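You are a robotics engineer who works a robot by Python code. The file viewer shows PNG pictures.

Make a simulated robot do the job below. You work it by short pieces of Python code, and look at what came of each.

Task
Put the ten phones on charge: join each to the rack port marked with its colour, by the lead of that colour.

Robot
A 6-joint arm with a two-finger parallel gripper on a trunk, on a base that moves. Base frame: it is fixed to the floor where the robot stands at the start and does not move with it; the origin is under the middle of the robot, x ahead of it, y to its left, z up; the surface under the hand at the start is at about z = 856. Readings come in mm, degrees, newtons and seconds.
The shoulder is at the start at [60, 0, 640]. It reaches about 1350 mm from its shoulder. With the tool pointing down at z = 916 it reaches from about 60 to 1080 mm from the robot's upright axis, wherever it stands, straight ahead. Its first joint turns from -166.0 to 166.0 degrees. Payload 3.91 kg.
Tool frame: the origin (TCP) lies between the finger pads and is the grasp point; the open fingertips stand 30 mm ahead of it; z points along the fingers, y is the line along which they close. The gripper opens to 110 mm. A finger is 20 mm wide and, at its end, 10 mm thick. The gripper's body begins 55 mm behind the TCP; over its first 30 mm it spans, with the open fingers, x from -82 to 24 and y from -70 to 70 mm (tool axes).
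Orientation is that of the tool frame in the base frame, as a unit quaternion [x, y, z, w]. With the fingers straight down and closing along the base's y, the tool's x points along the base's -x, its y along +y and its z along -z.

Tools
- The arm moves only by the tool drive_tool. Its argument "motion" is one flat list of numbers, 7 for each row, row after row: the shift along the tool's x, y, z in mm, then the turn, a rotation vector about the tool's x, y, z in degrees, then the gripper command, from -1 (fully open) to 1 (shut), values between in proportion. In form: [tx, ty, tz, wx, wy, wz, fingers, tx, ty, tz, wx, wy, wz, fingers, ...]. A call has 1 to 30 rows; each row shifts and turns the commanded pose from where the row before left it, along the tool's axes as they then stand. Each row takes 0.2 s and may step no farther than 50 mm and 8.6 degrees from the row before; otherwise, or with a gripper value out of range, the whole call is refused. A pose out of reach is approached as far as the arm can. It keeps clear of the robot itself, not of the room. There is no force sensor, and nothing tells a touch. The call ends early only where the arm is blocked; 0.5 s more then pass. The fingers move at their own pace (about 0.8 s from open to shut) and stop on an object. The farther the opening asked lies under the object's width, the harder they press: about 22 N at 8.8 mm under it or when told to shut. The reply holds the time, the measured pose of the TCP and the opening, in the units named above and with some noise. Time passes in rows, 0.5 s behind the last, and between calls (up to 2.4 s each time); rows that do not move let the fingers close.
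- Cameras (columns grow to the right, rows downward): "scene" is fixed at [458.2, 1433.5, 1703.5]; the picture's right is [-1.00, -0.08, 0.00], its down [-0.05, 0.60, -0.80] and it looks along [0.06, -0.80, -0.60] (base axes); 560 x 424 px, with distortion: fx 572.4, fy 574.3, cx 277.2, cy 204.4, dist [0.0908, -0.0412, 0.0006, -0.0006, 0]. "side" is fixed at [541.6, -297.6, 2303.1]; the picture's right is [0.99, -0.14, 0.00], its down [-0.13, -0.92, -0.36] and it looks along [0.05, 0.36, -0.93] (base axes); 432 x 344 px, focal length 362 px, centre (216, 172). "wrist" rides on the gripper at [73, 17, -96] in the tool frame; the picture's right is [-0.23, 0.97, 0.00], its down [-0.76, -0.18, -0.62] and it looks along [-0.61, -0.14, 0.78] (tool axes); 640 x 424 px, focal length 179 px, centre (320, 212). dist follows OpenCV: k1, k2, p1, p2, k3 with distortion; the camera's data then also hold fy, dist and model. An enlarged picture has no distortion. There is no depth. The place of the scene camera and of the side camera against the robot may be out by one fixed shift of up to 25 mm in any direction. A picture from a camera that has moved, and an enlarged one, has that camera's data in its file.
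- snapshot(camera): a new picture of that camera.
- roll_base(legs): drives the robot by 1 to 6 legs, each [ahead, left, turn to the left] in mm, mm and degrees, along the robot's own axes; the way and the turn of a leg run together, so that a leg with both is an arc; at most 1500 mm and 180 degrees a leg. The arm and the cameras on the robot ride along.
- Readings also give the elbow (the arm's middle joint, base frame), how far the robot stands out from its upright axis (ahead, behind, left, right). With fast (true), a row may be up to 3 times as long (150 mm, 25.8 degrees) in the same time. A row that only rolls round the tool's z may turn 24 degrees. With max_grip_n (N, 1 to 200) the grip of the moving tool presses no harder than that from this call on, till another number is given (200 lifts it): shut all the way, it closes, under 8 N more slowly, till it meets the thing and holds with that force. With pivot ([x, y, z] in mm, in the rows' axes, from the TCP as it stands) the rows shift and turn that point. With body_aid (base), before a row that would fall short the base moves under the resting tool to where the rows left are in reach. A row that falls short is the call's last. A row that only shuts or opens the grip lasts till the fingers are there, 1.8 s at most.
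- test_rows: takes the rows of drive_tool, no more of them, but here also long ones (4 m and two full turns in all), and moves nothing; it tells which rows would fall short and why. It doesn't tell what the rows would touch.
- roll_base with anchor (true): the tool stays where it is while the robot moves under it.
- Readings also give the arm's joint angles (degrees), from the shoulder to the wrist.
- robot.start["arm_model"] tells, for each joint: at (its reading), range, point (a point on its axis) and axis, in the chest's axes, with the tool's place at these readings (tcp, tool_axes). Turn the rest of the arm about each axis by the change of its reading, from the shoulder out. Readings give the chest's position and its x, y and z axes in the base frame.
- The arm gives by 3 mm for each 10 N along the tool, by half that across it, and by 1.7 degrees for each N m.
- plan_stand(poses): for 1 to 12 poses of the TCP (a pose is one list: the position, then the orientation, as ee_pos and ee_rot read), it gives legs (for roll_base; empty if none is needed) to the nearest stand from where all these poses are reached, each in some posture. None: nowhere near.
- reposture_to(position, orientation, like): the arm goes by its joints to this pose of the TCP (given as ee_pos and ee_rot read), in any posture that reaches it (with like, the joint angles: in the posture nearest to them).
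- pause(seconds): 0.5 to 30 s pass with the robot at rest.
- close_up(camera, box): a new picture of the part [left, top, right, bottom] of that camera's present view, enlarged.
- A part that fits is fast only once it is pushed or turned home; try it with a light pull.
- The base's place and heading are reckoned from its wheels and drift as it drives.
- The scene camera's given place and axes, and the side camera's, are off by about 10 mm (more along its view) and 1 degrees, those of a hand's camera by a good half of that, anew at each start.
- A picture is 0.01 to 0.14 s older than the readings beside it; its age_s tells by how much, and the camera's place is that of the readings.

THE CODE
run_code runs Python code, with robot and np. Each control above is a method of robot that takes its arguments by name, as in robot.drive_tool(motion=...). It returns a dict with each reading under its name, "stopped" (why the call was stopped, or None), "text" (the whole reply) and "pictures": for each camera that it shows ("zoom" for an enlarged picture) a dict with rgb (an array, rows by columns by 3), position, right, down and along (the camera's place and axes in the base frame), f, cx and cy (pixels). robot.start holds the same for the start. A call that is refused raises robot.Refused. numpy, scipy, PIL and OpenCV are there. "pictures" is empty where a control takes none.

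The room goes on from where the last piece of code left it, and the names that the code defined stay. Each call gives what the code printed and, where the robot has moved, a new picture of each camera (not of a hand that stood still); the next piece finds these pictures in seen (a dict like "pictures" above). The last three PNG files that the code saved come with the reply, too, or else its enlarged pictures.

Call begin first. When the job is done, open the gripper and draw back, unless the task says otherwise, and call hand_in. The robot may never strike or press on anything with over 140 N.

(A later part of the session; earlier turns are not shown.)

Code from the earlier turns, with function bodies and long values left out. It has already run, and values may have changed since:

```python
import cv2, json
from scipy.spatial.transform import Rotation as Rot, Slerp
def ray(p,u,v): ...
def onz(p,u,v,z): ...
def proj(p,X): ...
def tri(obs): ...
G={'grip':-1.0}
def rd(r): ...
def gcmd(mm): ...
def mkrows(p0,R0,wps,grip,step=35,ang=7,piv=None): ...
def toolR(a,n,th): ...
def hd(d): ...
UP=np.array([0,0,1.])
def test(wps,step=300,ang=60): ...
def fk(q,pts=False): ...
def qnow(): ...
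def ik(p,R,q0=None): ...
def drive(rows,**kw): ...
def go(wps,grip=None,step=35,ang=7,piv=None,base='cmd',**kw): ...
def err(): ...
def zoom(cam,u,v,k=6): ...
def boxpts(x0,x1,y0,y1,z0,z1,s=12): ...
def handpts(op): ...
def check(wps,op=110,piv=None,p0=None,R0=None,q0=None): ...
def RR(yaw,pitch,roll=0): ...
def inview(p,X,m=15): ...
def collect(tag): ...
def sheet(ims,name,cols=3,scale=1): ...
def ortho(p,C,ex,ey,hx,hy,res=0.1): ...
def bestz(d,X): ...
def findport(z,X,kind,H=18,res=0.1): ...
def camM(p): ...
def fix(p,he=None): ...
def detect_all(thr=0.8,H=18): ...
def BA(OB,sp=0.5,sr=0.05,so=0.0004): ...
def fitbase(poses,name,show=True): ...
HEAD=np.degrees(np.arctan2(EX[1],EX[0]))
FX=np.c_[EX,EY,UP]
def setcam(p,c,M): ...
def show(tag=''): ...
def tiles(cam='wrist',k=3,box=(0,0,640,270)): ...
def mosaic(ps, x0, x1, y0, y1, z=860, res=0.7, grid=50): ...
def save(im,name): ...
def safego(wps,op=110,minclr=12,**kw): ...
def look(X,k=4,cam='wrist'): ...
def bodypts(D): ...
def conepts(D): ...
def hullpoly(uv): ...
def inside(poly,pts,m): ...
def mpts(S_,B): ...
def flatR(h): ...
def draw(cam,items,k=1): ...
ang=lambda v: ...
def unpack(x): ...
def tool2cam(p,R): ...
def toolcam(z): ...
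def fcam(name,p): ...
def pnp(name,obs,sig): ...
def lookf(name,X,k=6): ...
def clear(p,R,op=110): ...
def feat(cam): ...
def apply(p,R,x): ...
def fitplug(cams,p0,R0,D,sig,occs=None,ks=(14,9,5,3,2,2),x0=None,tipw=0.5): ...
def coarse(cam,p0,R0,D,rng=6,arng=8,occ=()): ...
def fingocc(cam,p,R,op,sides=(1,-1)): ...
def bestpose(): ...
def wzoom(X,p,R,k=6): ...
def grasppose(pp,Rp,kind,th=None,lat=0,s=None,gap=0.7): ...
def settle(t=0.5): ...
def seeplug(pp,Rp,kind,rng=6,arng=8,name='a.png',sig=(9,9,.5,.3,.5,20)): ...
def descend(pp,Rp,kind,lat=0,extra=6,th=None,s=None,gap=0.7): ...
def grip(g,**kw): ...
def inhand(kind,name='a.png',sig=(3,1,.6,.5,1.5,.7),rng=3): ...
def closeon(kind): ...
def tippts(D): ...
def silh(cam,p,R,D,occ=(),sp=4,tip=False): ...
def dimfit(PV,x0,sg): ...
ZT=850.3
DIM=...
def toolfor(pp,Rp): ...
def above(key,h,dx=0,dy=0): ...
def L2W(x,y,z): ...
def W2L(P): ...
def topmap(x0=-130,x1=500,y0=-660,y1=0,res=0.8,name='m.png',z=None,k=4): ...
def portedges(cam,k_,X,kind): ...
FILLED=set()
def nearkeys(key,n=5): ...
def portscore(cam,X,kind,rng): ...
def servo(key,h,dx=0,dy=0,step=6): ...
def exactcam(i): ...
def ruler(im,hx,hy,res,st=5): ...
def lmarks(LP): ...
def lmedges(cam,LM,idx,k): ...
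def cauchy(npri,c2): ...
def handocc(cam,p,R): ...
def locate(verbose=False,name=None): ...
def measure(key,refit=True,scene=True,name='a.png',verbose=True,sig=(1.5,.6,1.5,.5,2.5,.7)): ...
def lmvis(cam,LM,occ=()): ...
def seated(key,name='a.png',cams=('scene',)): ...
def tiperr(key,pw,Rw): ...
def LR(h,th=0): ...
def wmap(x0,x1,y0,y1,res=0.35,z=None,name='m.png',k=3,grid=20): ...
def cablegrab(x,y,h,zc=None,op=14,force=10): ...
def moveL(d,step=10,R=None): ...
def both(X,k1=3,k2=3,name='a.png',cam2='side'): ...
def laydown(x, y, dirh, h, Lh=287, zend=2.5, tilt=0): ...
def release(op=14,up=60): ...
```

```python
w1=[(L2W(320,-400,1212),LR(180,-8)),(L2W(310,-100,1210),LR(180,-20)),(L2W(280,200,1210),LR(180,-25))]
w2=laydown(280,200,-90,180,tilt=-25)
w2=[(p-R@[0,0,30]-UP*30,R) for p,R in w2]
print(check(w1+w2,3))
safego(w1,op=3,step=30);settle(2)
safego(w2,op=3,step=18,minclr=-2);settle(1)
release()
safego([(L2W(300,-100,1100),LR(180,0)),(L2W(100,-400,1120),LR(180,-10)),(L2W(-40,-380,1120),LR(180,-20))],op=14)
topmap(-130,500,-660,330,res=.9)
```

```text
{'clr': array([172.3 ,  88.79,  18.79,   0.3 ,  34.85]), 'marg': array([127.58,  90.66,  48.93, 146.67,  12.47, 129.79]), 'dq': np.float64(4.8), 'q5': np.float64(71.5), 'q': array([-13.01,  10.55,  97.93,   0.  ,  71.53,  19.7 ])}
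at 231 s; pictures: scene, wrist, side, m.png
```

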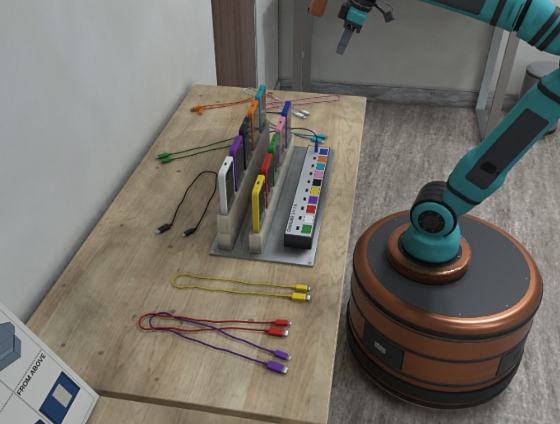

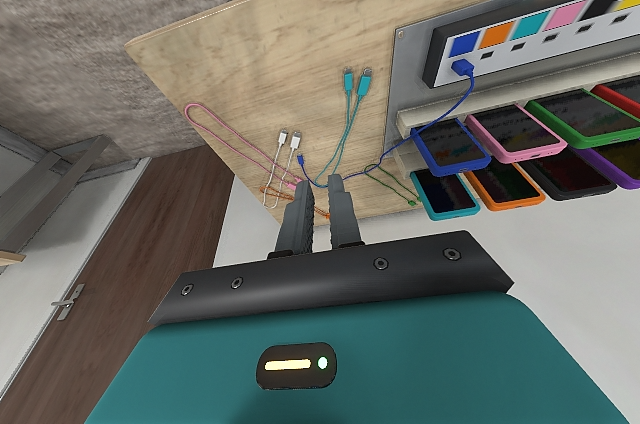

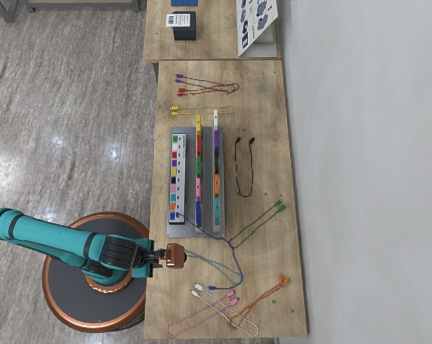

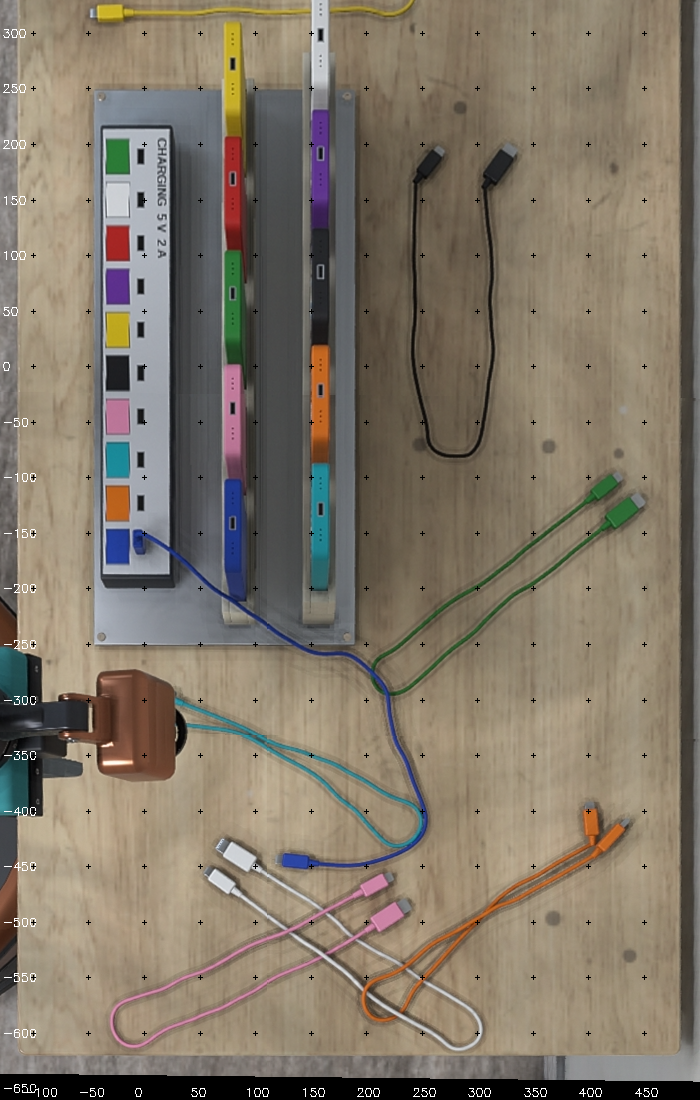

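```python
def hover(kind,x,y,h,th=None,via=(),rng=6,arng=10,op=44,minclr=10):
    D=DIM[kind];Rp=flatR(h+HEAD);pp=L2W(x,y,G.get('zp',ZT)+D['T']/2)+Rp[:,0]*D['L']/2
    pg,Rg=grasppose(pp,Rp,kind,th);G['kind']=None
    safego(list(via)+[(pg+[0,0,80],Rg),(pg+[0,0,24],Rg)],op=op,grip=gcmd(op),minclr=minclr);settle(.8)
    pp,Rp=seeplug(pp,Rp,kind,rng,arng,sig=(9,9,.3,.3,.5,20));G['pl']=(pp,Rp);print('local',W2L(pp-Rp[:,0]*D['L']/2),round(ang(Rp[:,0])-HEAD,1))
hover('C',135,-445,177,via=[(L2W(120,-440,1020),LR(180,10))])
descend(*G['pl'],'C',extra=8);
```

```text
plug [ 529.7  -189.23  854.01] 167.1 {'n': 139, 'inl': 0.79, 'med': 0.33, 'x': array([ 0.09, -0.24, -0.21,  0.21, -0.07, -3.18])} off [-1.59  1.62  2.21]
local [ 134.87 -445.41  854.  ] 173.8
plug [ 529.73 -188.23  854.16] 167.3 {'n': 152, 'inl': 0.7, 'med': 0.24, 'x': array([ 0.19, -0.98, -0.06,  0.07, -0.05,  0.14])} off [-1.07  4.07  3.34]
plug [ 529.79 -188.78  853.91] 166.6 {'n': 158, 'inl': 0.71, 'med': 0.26, 'x': array([-0.17,  0.53, -0.32,  0.1 , -0.04, -0.66])} off [-1.67  2.18  2.44]
open 20.0 corner in plug frame [3.41 1.14 0.18]
at 239 s; pictures: scene, wrist, side, a.png
```

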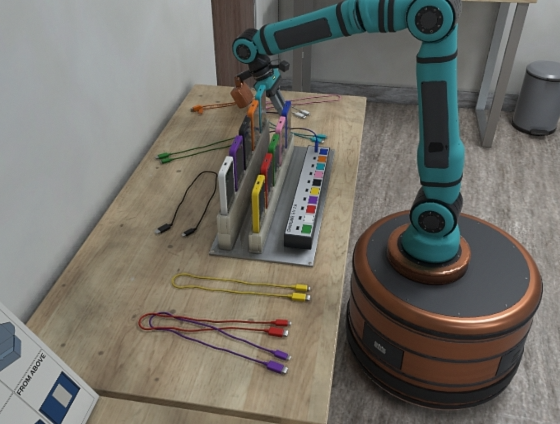

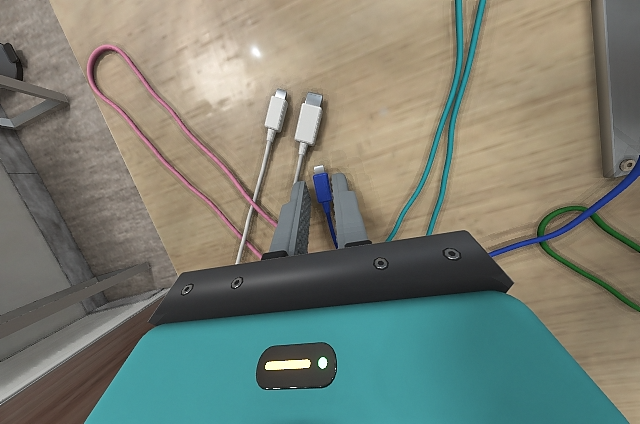

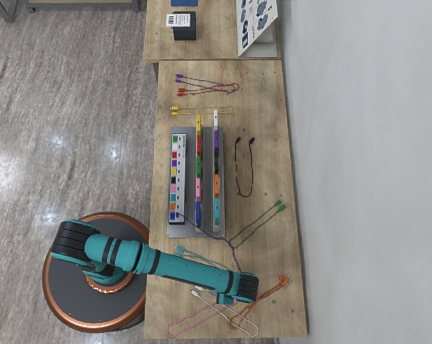

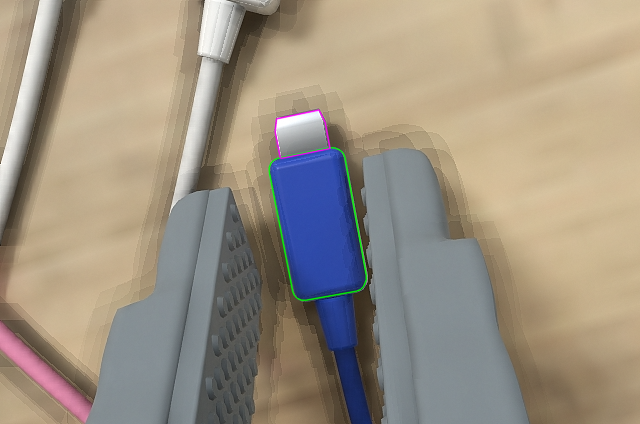

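```python
closeon('C')
moveL((0,0,40),step=15);inhand('C','b.png',sig=(3,1,1,.5,1.5,.7),rng=0)
pt,Rt=above('p_blue',15)
wps=[(L2W(160,-410,1020),LR(178,0)),(L2W(100,-320,1085),LR(180,-40)),(pt+[0,0,25],Rt),(pt-[-3,0.5,2.3],Rt)]
print(check(wps,12));safego(wps,op=12,step=22,ang=6);settle(1)
e,a=measure('p_blue')
```

```text
in hand [ 9.07 -0.3  35.41] tilt 27.3 {'n': 139, 'inl': 0.88, 'med': 0.24, 'x': array([-0.85,  0.3 ,  0.45,  0.04, -0.76,  1.22])} open 11.7
in hand [ 9.33 -0.23 34.8 ] tilt 27.6 {'n': 140, 'inl': 0.89, 'med': 0.21, 'x': array([-0.05, -0.07,  0.66,  0.07,  0.35, -0.07])} open 11.7
{'clr': array([118.8 ,  20.13,  43.21,  57.18, 149.8 ]), 'marg': array([143.71,  51.9 ,  18.65, 117.63,  18.35, 116.46]), 'dq': np.float64(12.4), 'q5': np.float64(32.4), 'q': array([-19.97, -31.8 , 128.35, -46.37,  32.38,  55.54])}
loc {'n': 83, 'inl': 0.99, 'med': 0.08, 'x': array([ 0.  , -0.48,  0.62,  0.01, -0.02,  0.06])}
fit {'n': 167, 'inl': 0.75, 'med': 0.32, 'x': array([ 0.12, -0.08, -0.5 , -0.02, -1.56, -0.48])} rel [ 9.21 -0.15 35.3 ] 26.0
tip err x,y,height [-0.36  1.69 16.18] angles [0.72 1.68 0.23] off [-3.47  1.9   3.65] open 11.6
at 248 s; pictures: scene, wrist, side, b.png, a.png
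```

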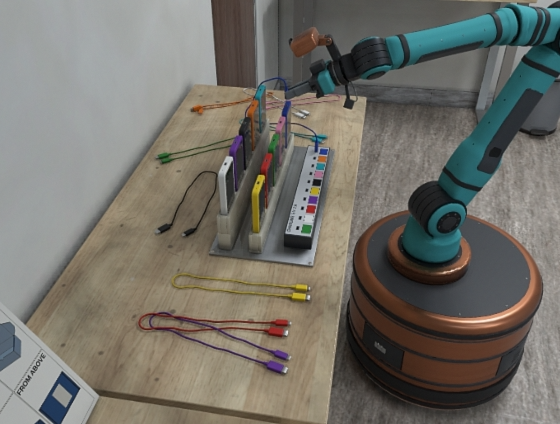

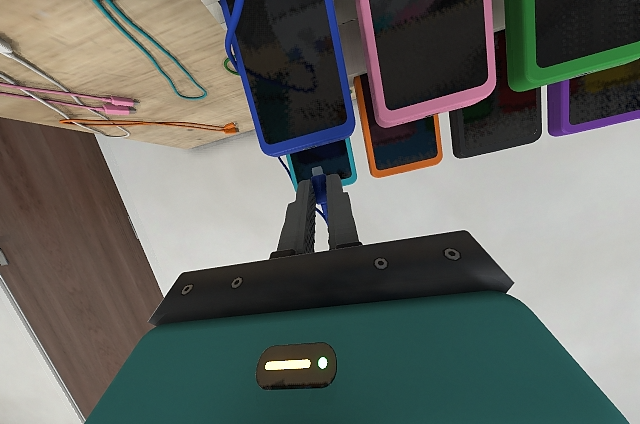

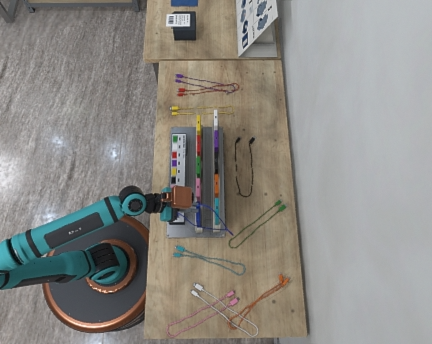

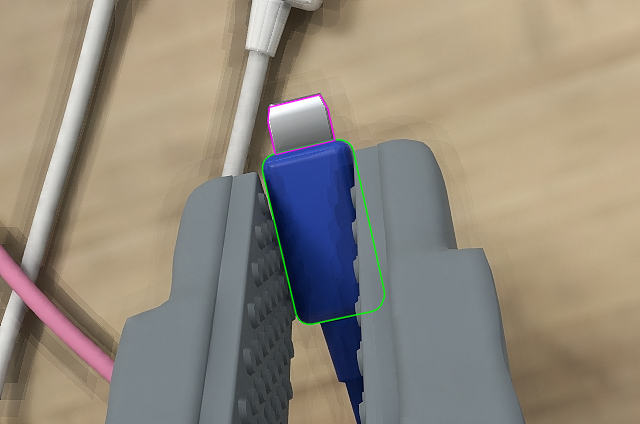

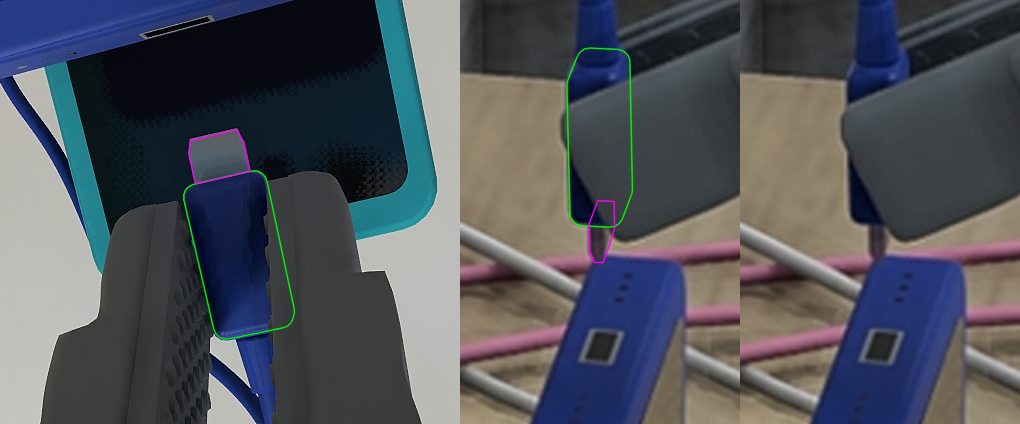

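```python
def align(key,tol=.45,scene=True):
    for i,h in enumerate((4,2,1.8,1.6,1.6,1.6)):
        servo(key,h,step=6 if i==0 else 2);e,a=measure(key,verbose=False,name='a.png',scene=scene)
        if i>0 and abs(e[0])<tol and abs(e[1])<tol+.1 and e[2]>0.2: break
    return e
def push(key,e,maxlag=5.6,scene=True):
    l=DIM[G['kind']]['l'];z0=G['off'][2];r0=G['rel'][0].copy()
    go([(G['cp']-UP*(e[2]+3)-FX@np.r_[e[:2],0]*.5,G['cR'])],step=1);settle();e,a=measure(key,verbose=False,scene=scene)
    if e[2]>-1.0:
        print('NOT ENTERED');go([(G['cp']+UP*6,G['cR'])],step=2);settle();return False
    for i in range(9):
        lag=G['off'][2]-z0;slip=(r0-G['rel'][0])@G['rel'][1][:,0]
        if lag>maxlag or slip>1.2 or (e[2]<-l+.1 and lag>4.2): break
        st=float(np.clip(maxlag+1-lag,1,2.5));go([(G['cp']-UP*st,G['cR'])],step=1);settle();e,a=measure(key,verbose=False,scene=scene)
    G['lag']=G['off'][2]-z0;print('end: proud by %.2f, lag %.1f, slip %.2f'%(e[2]+l,G['lag'],(r0-G['rel'][0])@G['rel'][1][:,0]));return e[2]<-l+.45
e=align('p_blue');ok=push('p_blue',e);print(ok)
```

```text
tip err x,y,height [ 0.12 -0.21  3.06] angles [0.31 0.39 0.23] off [-3.23  1.44  2.77] open 11.6
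tip err x,y,height [ 0.03 -0.04  1.56] angles [-0.09 -0.2  -0.32] off [-3.1   1.52  2.28] open 11.6
tip err x,y,height [-0.15  0.26 -1.25] angles [ 0.1  -0.8  -0.26] off [-3.54  1.74  3.8 ] open 11.6
tip err x,y,height [-0.39  0.35 -2.28] angles [ 0.12 -0.89 -0.41] off [-3.83  1.93  5.22] open 11.6
tip err x,y,height [-0.31  0.3  -3.42] angles [ 0.17 -0.79 -0.37] off [-3.75  1.84  6.41] open 11.6
tip err x,y,height [ 0.22  0.17 -6.22] angles [ 0.2  -0.73 -0.29] off [-3.37  1.64  5.9 ] open 11.6
tip err x,y,height [ 0.06  0.19 -6.29] angles [ 0.22 -1.91 -0.16] off [-3.84  1.62  8.08] open 11.6
end: proud by -0.04, lag 5.8, slip 0.33
True
at 257 s; pictures: scene, wrist, side, a.png
```

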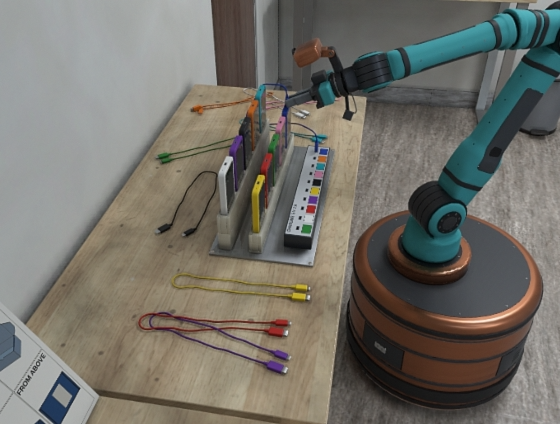

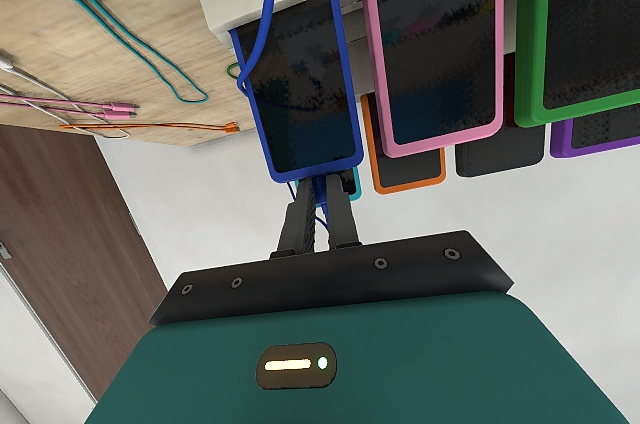

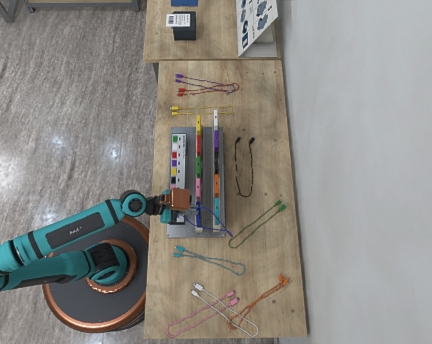

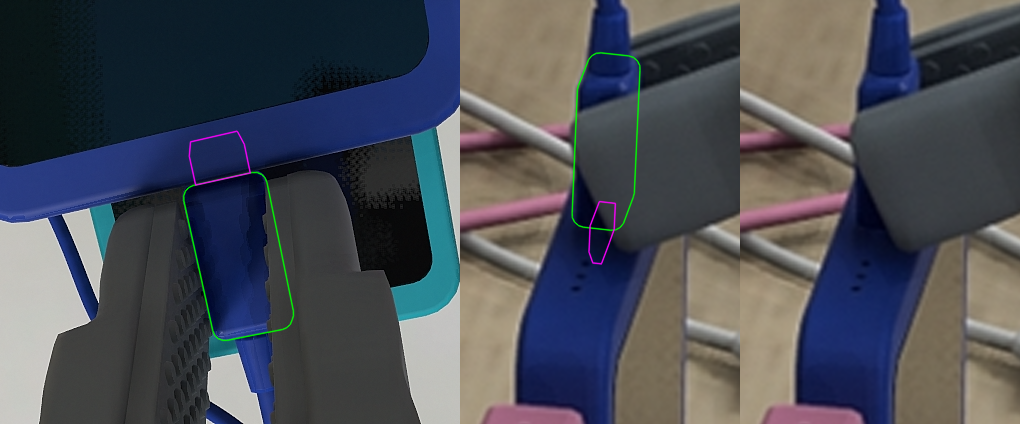

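```python
def finish(key,scene=True,back=(-38,0,14),name='a.png'):
    home=G['cp'].copy();lag=G['lag'];D=DIM[G['kind']]
    go([(home+UP*(lag+1.2),G['cR'])],step=2);settle();print('pull:',end=' ');e,a=measure(key,verbose=False,name=None,scene=scene)
    go([(home+UP*max(0,lag-4.5),G['cR'])],step=1.5);settle()
    go([(home+UP*(lag-1),G['cR'])],step=2);grip(gcmd(D['W']+7))
    moveL(back,step=10);G['kind']=None;FILLED.add(key)
    moveL((-5,0,35),step=20);settle(.5);seated(key,name)
finish('p_blue')
both(L2W(100,-220,980),3,3,name='b.png')
```

```text
pull: tip err x,y,height [ 0.75  0.08 -6.4 ] angles [ 0.15 -0.84 -0.28] off [-3.03  1.6   1.5 ] open 11.6
p_blue front face [-0.16  0.38  0.  ] angles [-0.17  0.21  1.23] 0.8
at 266 s; pictures: scene, wrist, side, a.png, b.png
```

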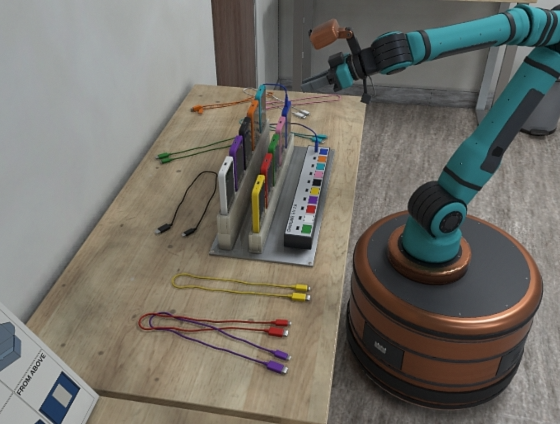

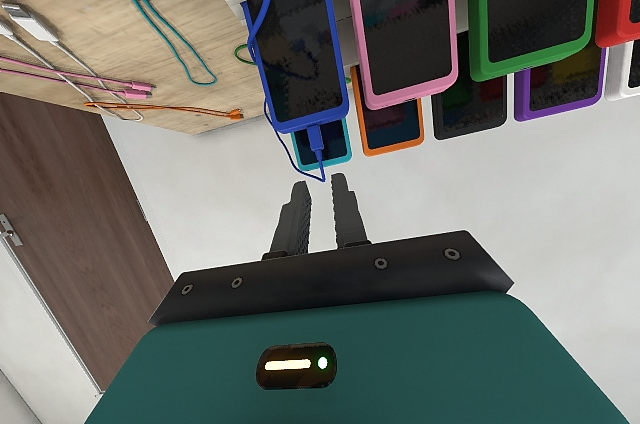

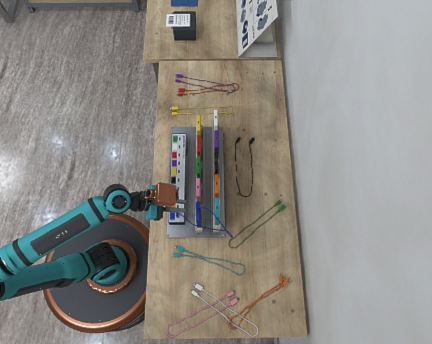

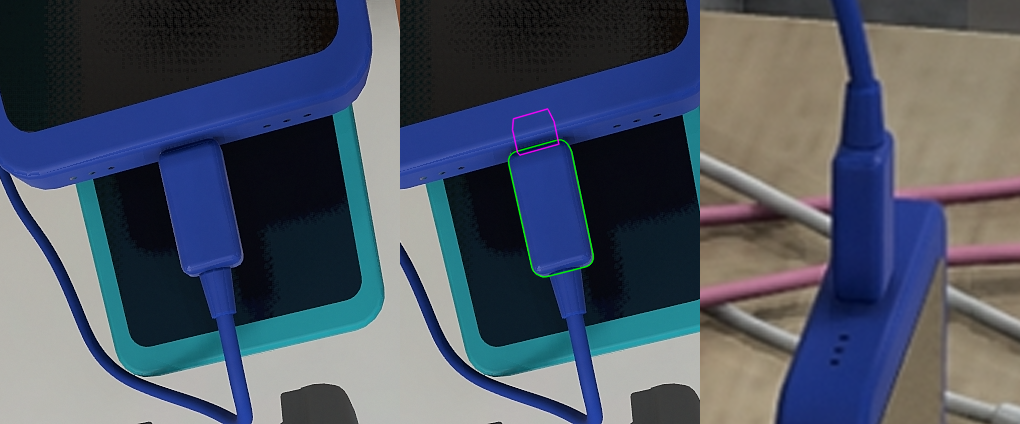

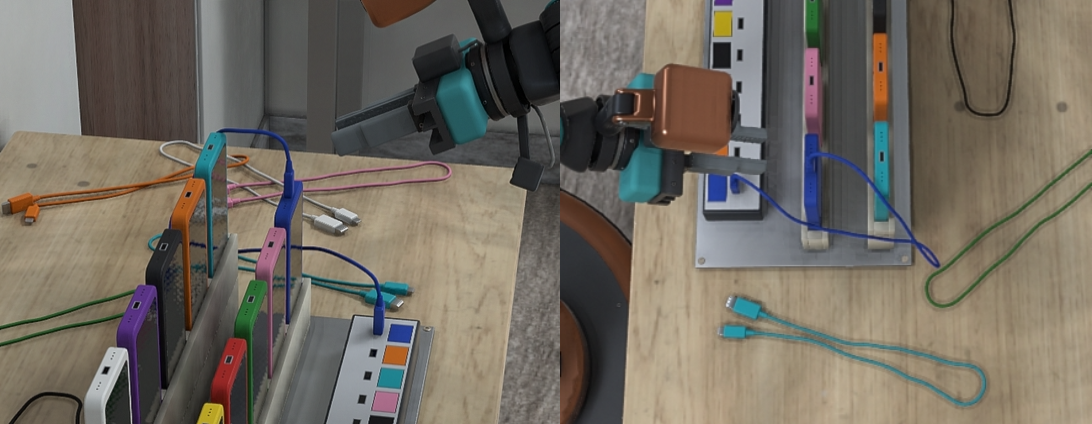

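```python
SS={'A':5.0,'C':1.8}
hover('A',14,-295,158,via=[(L2W(-20,-300,1100),LR(180,-40)),(L2W(0,-320,1020),LR(170,0))],rng=8,arng=12)
descend(*G['pl'],'A',lat=-1.0,extra=6);
```

```text
plug [424.15 -21.71 854.58] 152.3 {'n': 183, 'inl': 0.95, 'med': 0.14, 'x': array([ 2.1 ,  1.09, -0.2 ,  0.05, -0.02,  0.96])} off [-2.03  1.66  0.72]
local [  11.73 -295.01  854.57] 159.0
plug [424.77 -21.13 854.74] 152.5 {'n': 199, 'inl': 0.93, 'med': 0.2, 'x': array([-0.29, -0.8 , -0.03,  0.04,  0.01,  0.24])} off [-1.55  2.96  1.08]
plug [424.61 -21.92 854.52] 152.7 {'n': 208, 'inl': 0.97, 'med': 0.27, 'x': array([-0.22,  0.78, -0.25,  0.1 ,  0.01,  0.18])} off [0.03 2.19 6.06]
open 21.2 corner in plug frame [ 3.57 -1.69  5.96]
at 274 s; pictures: scene, wrist, side, a.png
```

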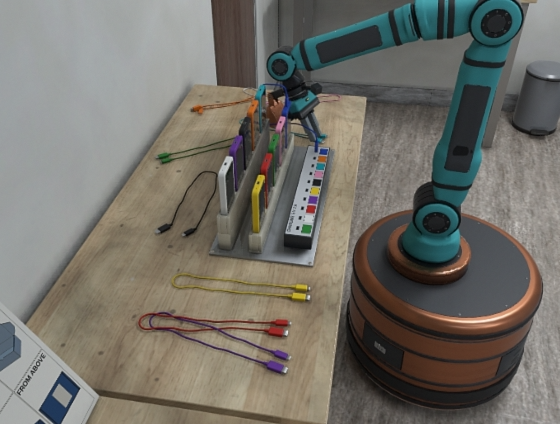

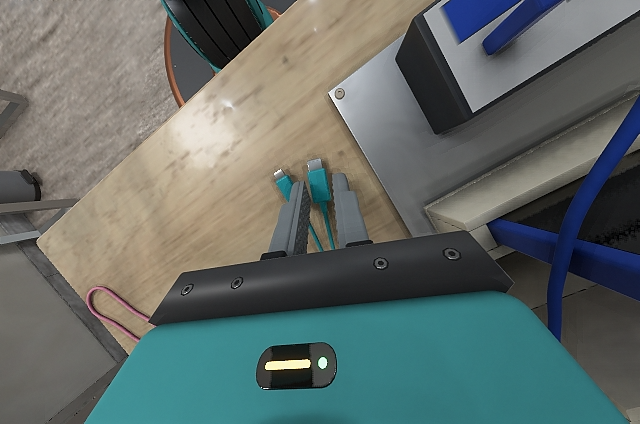

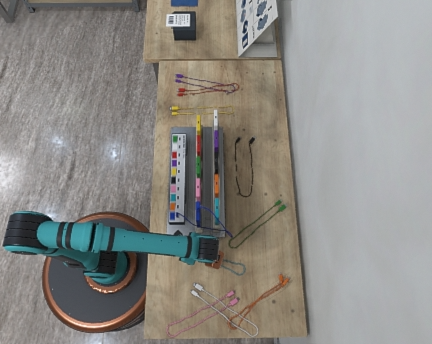

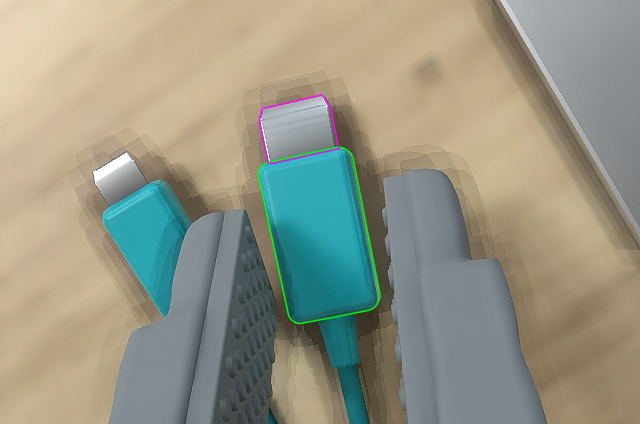

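```python
go([(G['cp']+UP*16,G['cR'])],step=5);settle()
pp,Rp=seeplug(*G['pl'],'A',rng=0,name=None,sig=(3,3,.15,.2,.3,3))
pg,Rg=grasppose(pp,Rp,'A',lat=-1.0,s=20,gap=1.5)
go([(pg+UP*12-G['off'],Rg),(pg-G['off'],Rg)],step=4);settle();print(bestpose()[0]-G['cp'])
go([(G['cp'],G['cR'])]*3,grip=gcmd(40));settle()
pg,Rg=grasppose(pp,Rp,'A',lat=-1.0,s=3,gap=1.5)
go([(pg-G['off'],Rg)],step=3);settle()
go([(G['cp']+UP*14,G['cR'])],step=5);settle()
G['pl']=seeplug(pp,Rp,'A',rng=3,name=None,sig=(3,3,.15,.2,.3,3))
descend(*G['pl'],'A',lat=-0.5,extra=6);
```

```text
plug [423.72 -21.69 854.54] 152.5 {'n': 194, 'inl': 0.86, 'med': 0.24, 'x': array([ 0.39,  0.18, -0.04, -0.01, -0.01,  0.18])} off [-3.01  2.58  0.52]
[-1.11  2.45  0.84]
plug [425.04 -21.21 854.58] 152.3 {'n': 196, 'inl': 0.93, 'med': 0.16, 'x': array([-0.95, -1.04,  0.04, -0.01,  0.1 , -0.13])} off [-0.8   2.78  0.57]
plug [424.49 -21.52 854.75] 152.6 {'n': 189, 'inl': 0.95, 'med': 0.18, 'x': array([ 0.35,  0.53, -0.02,  0.02,  0.03,  0.25])} off [-1.54  2.31  1.15]
plug [424.07 -21.54 854.53] 152.5 {'n': 213, 'inl': 0.93, 'med': 0.21, 'x': array([ 0.36,  0.21, -0.24,  0.07,  0.01, -0.12])} off [-2.16  2.03  1.49]
open 21.5 corner in plug frame [ 5.29 -0.3   1.28]
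at 286 s; pictures: scene, wrist, side, a.png
```

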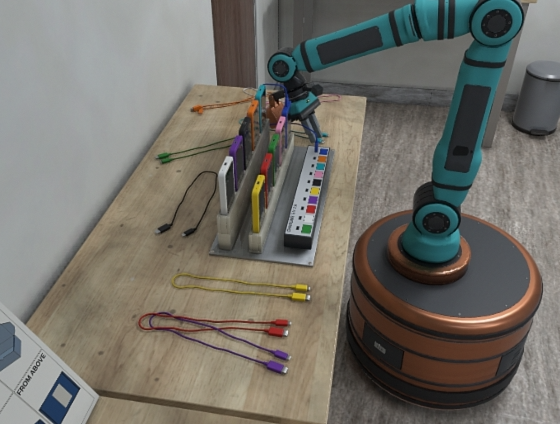

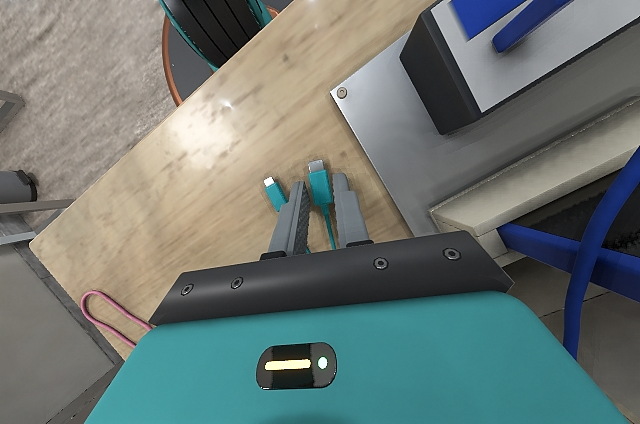

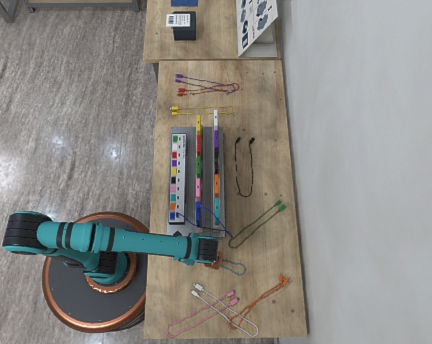

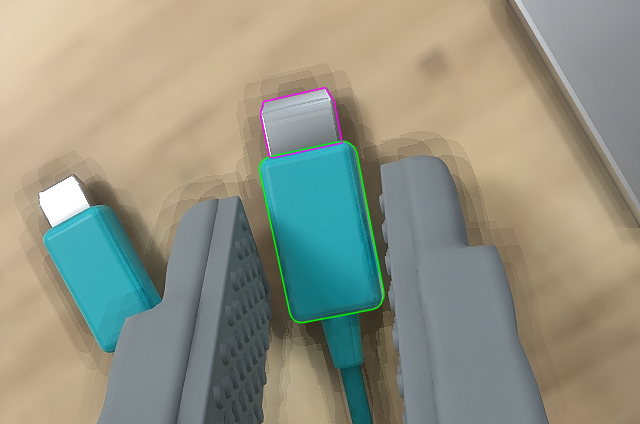

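```python
def take(kind):
    o=grip(1);p,R=G['rel'];a=R[:,0].copy();a[1]=0;a/=np.linalg.norm(a);w=np.array([0,np.sign(R[1,1]),0.]);p=p.copy();p[1]=0
    G['rel']=(p,np.c_[a,w,np.cross(a,w)]);G['kind']=kind
    assert abs(o-DIM[kind]['W']+.8)<1.0,o
    moveL((0,0,30),step=12);inhand(kind,None,sig=(3,1,.8,.5,1.,.7),rng=2)
def carry(key,via,h=14,step=22,top=None):
    pt,Rt=above(key,h);off=np.array([-3.5,1,2.5]);wps=list(via)+[(pt+[0,0,30 if top is None else top]-off,Rt),(pt-off,Rt)]
    safego(wps,op=DIM[G['kind']]['W'],step=step,ang=6);settle(1);return measure(key,verbose=True)
take('A')
carry('r_teal',[(L2W(-10,-300,990),LR(170,-5)),(L2W(-35,-240,1025),LR(180,-45)),(L2W(-35,-130,1025),LR(180,-60))],top=50)
e=align('r_teal');both(L2W(50,-200,950),3,3,name='b.png')
```

```text
in hand [11.24  0.   37.9 ] tilt 28.5 {'n': 191, 'inl': 0.57, 'med': 0.62, 'x': array([-0., -0.,  0.,  0.,  0.,  0.])} open 14.9
loc {'n': 167, 'inl': 0.95, 'med': 0.14, 'x': array([-0.9 ,  0.19,  0.67,  0.03, -0.01, -0.01])}
fit {'n': 263, 'inl': 0.79, 'med': 0.26, 'x': array([ 0.27,  0.08, -0.84, -0.16, -0.96,  0.29])} rel [11.08 -0.08 38.77] 27.6
tip err x,y,height [ 0.76  0.83 14.27] angles [0.1  1.11 0.59] off [-3.28  1.46  3.11] open 14.9
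tip err x,y,height [-0.05  0.7   3.63] angles [-0.13 -0.02 -0.14] off [-3.08  2.24  2.7 ] open 14.9
tip err x,y,height [-0.39  0.16  1.63] angles [-0.13  0.03 -0.21] off [-3.37  2.42  2.36] open 14.9
at 301 s; pictures: scene, wrist, side, a.png, b.png
```

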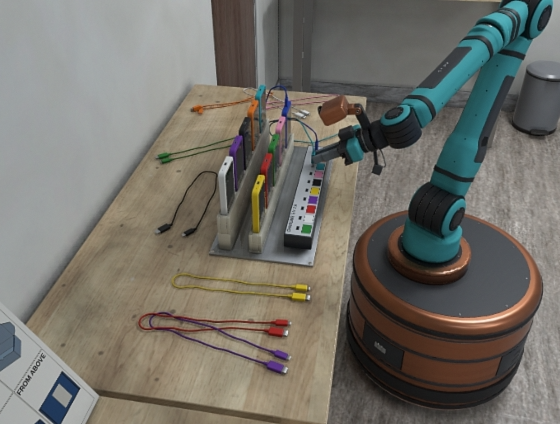

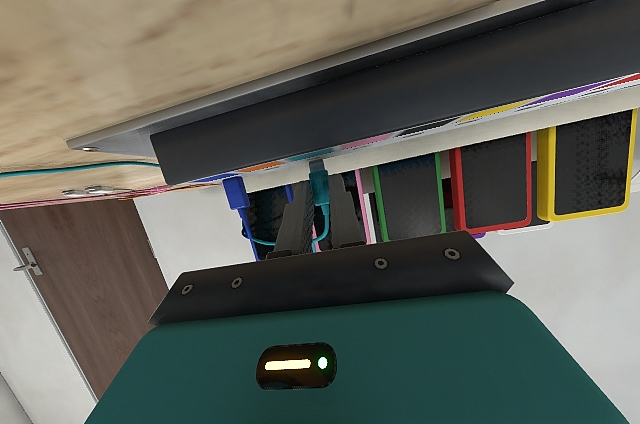

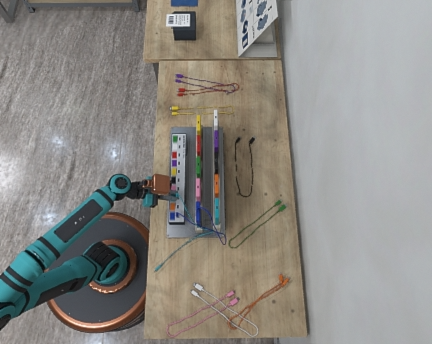

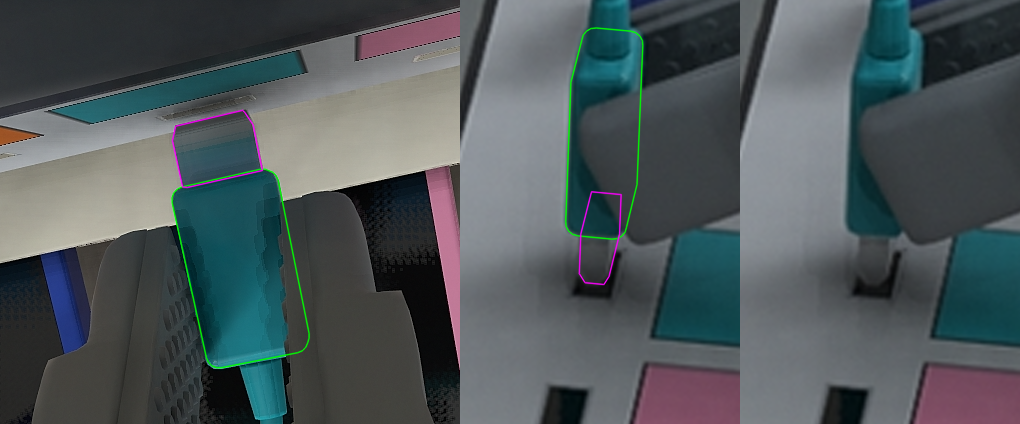

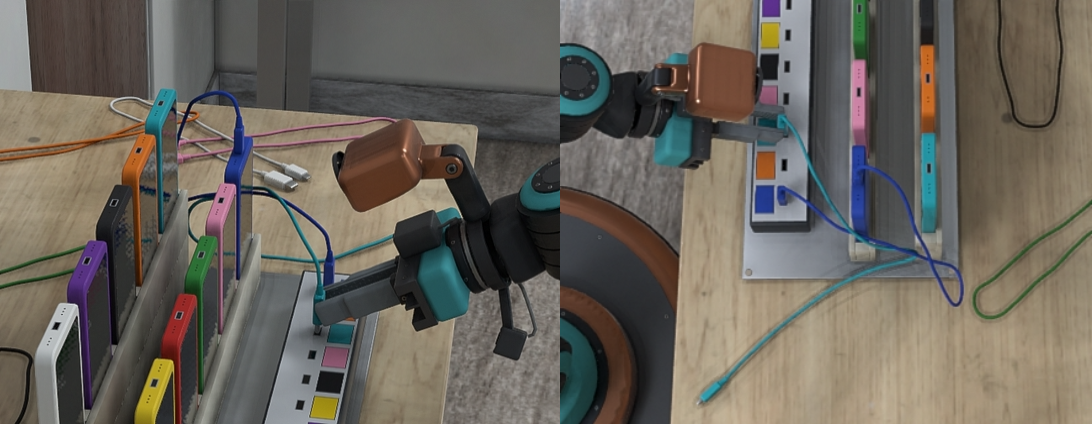

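```python
ok=push('r_teal',e)
if ok:
    finish('r_teal')
    safego([(L2W(-50,-150,1060),LR(180,-45)),(L2W(-60,-330,1020),LR(190,-10)),(L2W(-55,-360,950),LR(215,10))],op=50,grip=gcmd(60));settle(.8)
    wmap(-130,10,-430,-290,res=.25)
```

```text
tip err x,y,height [-0.25  0.38 -1.44] angles [-0.31  0.37 -0.26] off [-3.36  2.79  3.85] open 14.9
tip err x,y,height [-0.33  0.26 -2.66] angles [-0.18  0.33 -0.17] off [-3.04  2.44  5.1 ] open 14.9
tip err x,y,height [-0.27 -0.06 -4.13] angles [-0.14  0.09 -0.23] off [-3.55  2.22  5.92] open 14.9
tip err x,y,height [-0.34 -0.04 -5.21] angles [-0.17 -0.09 -0.29] off [-3.79  2.3   7.26] open 14.9
tip err x,y,height [-0.5  -0.17 -7.84] angles [-0.07  0.37 -0.29] off [-3.71  2.13  6.24] open 14.9
tip err x,y,height [-0.38 -0.16 -8.99] angles [ 0.04  0.11 -0.07] off [-3.51  2.02  7.49] open 14.9
end: proud by -0.14, lag 5.1, slip 0.21
pull: tip err x,y,height [-0.45 -0.01 -9.07] angles [-0.06  1.15  0.08] off [-2.36  2.    1.66] open 14.9
r_teal front face [-0.16 -0.4  -0.07] angles [ 0.02  0.07 -0.51] 0.88
at 322 s; pictures: scene, wrist, side, a.png, m.png
```

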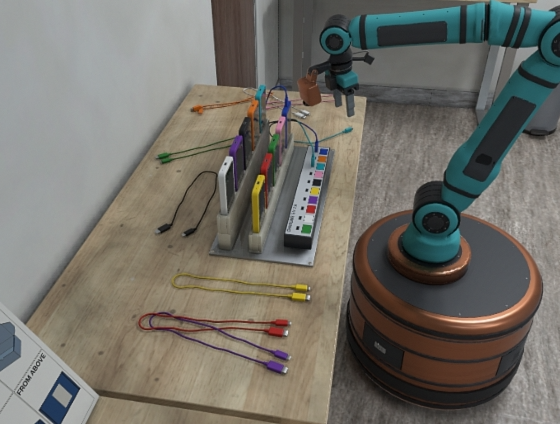

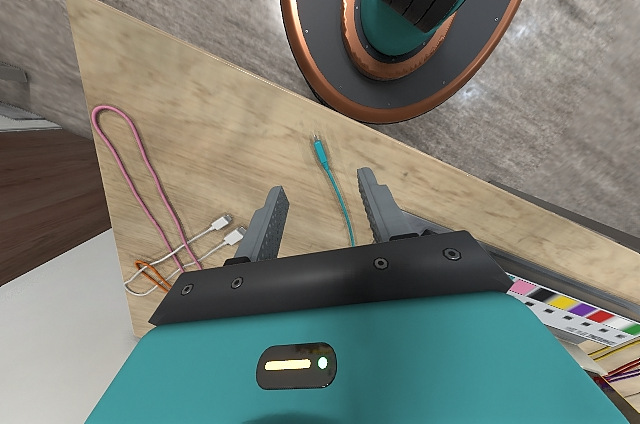

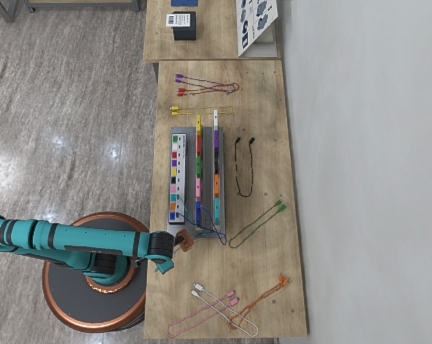

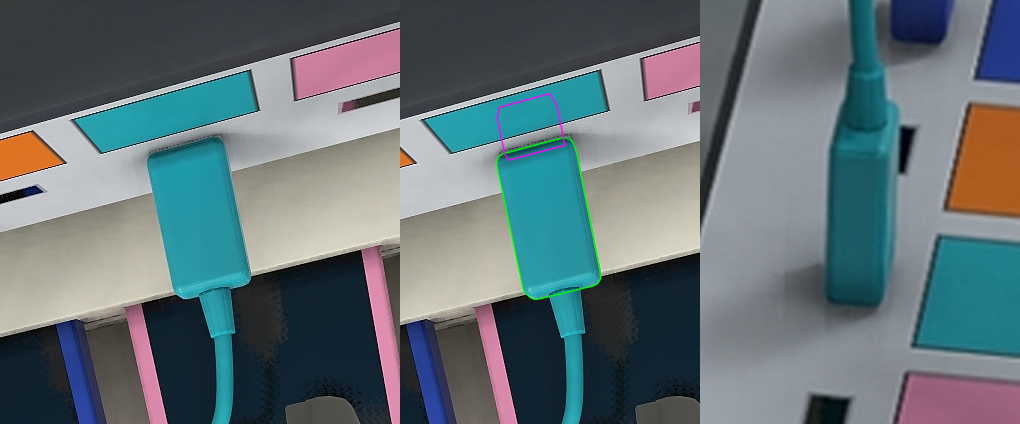

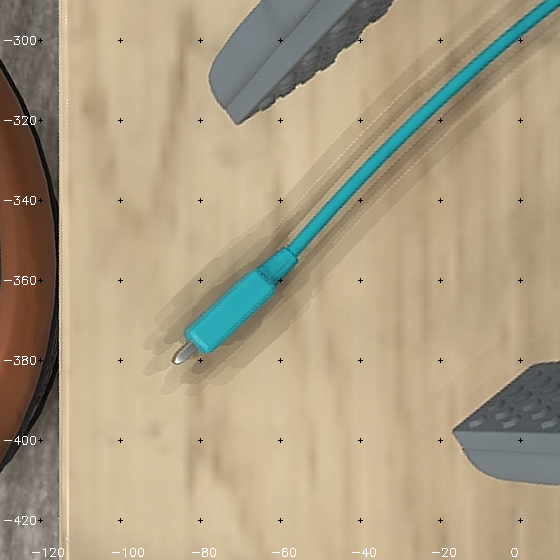

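```python
def tipover(x,y,h,side,kind='C',travel=17,toolh=None):
    # side=+1 pushes the top toward the plug's left (heading h+90)
    D=DIM[kind];d=np.array([np.cos(np.radians(h+90*side)),np.sin(np.radians(h+90*side))]);R=LR(h if toolh is None else toolh,0);s0=D['T']/2+10+4
    zc=ZT+30+D['W']-2.6;p0=L2W(x-d[0]*s0,y-d[1]*s0,zc)
    safego([(p0+UP*30-G['off'],R)],op=2,grip=gcmd(1));settle(.8);G['off']=bestpose()[0]-G['cp']
    go([(p0+UP*6-G['off'],R),(p0-G['off'],R)],step=6);settle();print('tip height',bestpose()[0][2]-30-ZT)
    moveL((d[0]*travel,d[1]*travel,0),step=3);moveL((-d[0]*3,-d[1]*3,45),step=12)
    go([(G['cp'],G['cR'])]*3,grip=gcmd(60));settle(.8)
tipover(-72,-368,222,-1)
wmap(-130,-10,-410,-310,res=.25)
```

```text
tip height 9.560665122494925
at 331 s; pictures: scene, wrist, side, m.png
```

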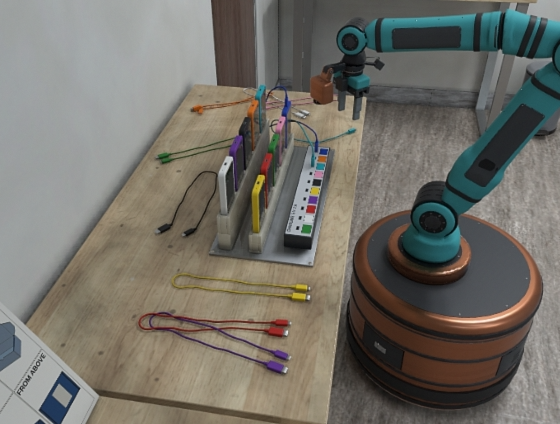

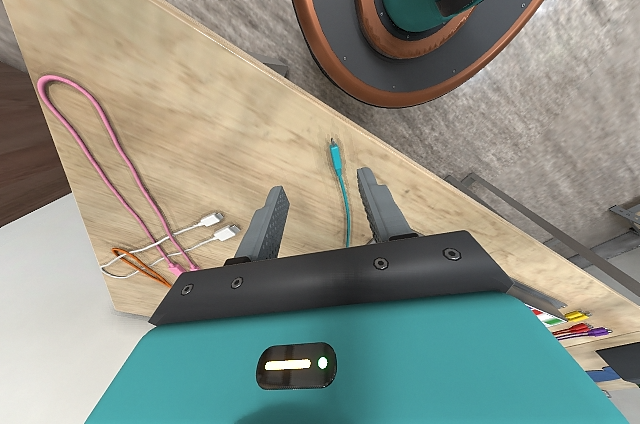

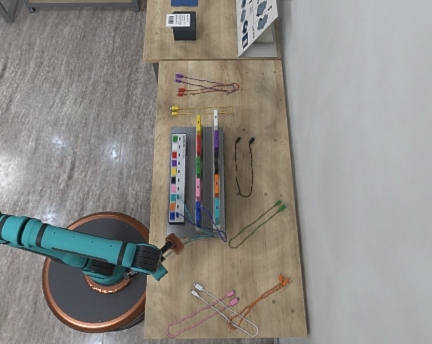

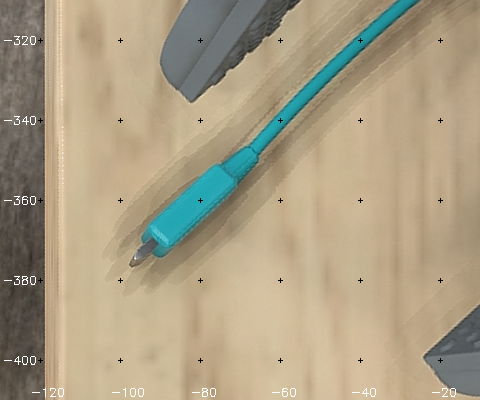

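```python
def rollover(x,y,h,side,kind='C',toolh=None,press=0.8,more=0):
    D=DIM[kind];d=np.array([np.cos(np.radians(h+90*side)),np.sin(np.radians(h+90*side))]);R=LR(h if toolh is None else toolh,0)
    W,T=D['W'],D['T'];rr=np.hypot(W,T);a0=np.arctan2(W,-T);s0=-2
    p0=L2W(x+d[0]*s0,y+d[1]*s0,ZT+30+W-press)
    safego([(p0+UP*25-G['off'],R)],op=2,grip=gcmd(1));settle(.8);G['off']=bestpose()[0]-G['cp']
    wps=[(p0+UP*5-G['off'],R),(p0-G['off'],R)]
    for a in np.linspace(a0,a0-np.pi/2,7)[1:]:
        s=rr*np.cos(a)+T+more*(a0-a)/(np.pi/2);zz=min(rr*np.sin(a),W+1.0)
        wps.append((L2W(x+d[0]*(s0+s),y+d[1]*(s0+s),ZT+30+zz-press)-G['off'],R))
    go(wps,step=2.5);settle(1.5);print('tip height',bestpose()[0][2]-30-ZT)
    go([(G['cp']+UP*4,R)],step=1);moveL((0,0,45),step=12)
    go([(G['cp'],G['cR'])]*3,grip=gcmd(60));settle(.8)
rollover(-81,-361,224,+1)
wmap(-130,-10,-420,-320,res=.25)
```

```text
tip height 11.148210317386088
at 344 s; pictures: scene, wrist, side, m.png
```

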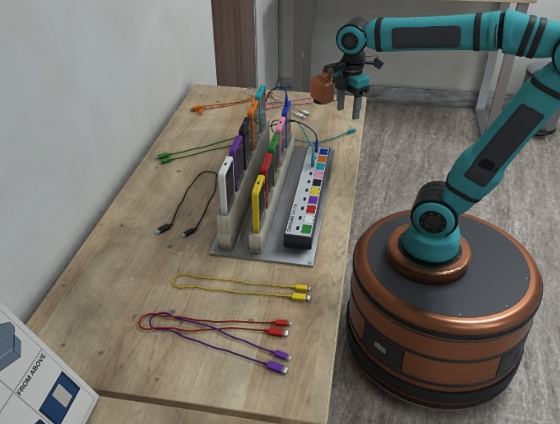

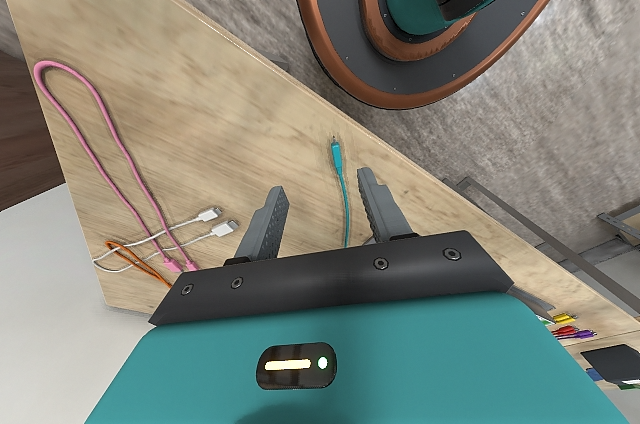

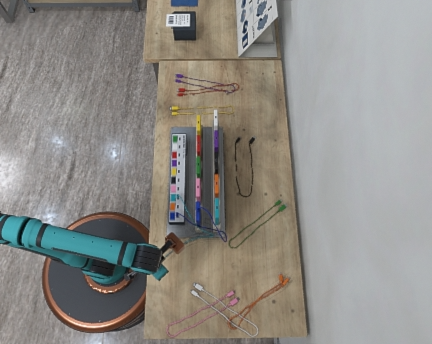

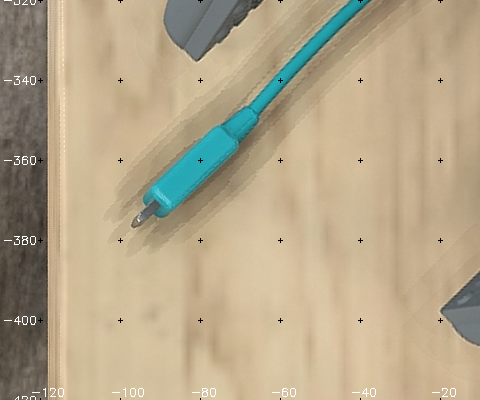

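```python
def sidegrab(x,y,h,kind='C',toolh=None,th=0):
    R=LR(h if toolh is None else toolh,th);p=L2W(x,y,ZT+4.5)-R@[0,0,30]
    safego([(p+UP*25-G['off'],R)],op=22,grip=gcmd(22));settle(.8);G['off']=bestpose()[0]-G['cp']
    go([(p+UP*12-G['off'],R),(p-G['off'],R)],step=5);settle();o=grip(1,max_grip_n=200);print('opening',o)
def rollpose(x,y,h,psi,zc,toolh=None):
    R=Rot.from_rotvec(hd(h+HEAD)*np.radians(psi)).as_matrix()@LR(h if toolh is None else toolh,0)
    return L2W(x,y,ZT+zc)-R@[0,0,28]-G['off'],R
sidegrab(-81,-361,224)
moveL((0,0,22),step=10)
for psi in (50,-50):
    w=[rollpose(-50,-385,215,0,28),rollpose(-50,-385,215,psi,28),rollpose(-50,-385,215,psi,15)];print(psi,check(w,22,piv=[0,0,28]))
```

```text
opening 6.8
50 {'clr': array([ 23.16,  68.78, 126.12,  -4.13, 397.21]), 'marg': array([143.74,  48.04,   2.19, 110.04,  37.85, 120.42]), 'dq': np.float64(6.9), 'q5': np.float64(63.3), 'q': array([-11.4 , -35.55, 144.81, -53.96,  65.02,   4.82])}
-50 {'clr': array([ 93.59,  70.53, 126.12,  -4.13, 331.99]), 'marg': array([129.31,  56.12,  16.26, 142.51,   6.63, 106.62]), 'dq': np.float64(3.7), 'q5': np.float64(76.3), 'q': array([ 34.69,  -7.21, 125.81,  21.31, 106.96, -65.38])}
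at 351 s; pictures: scene, wrist, side
```

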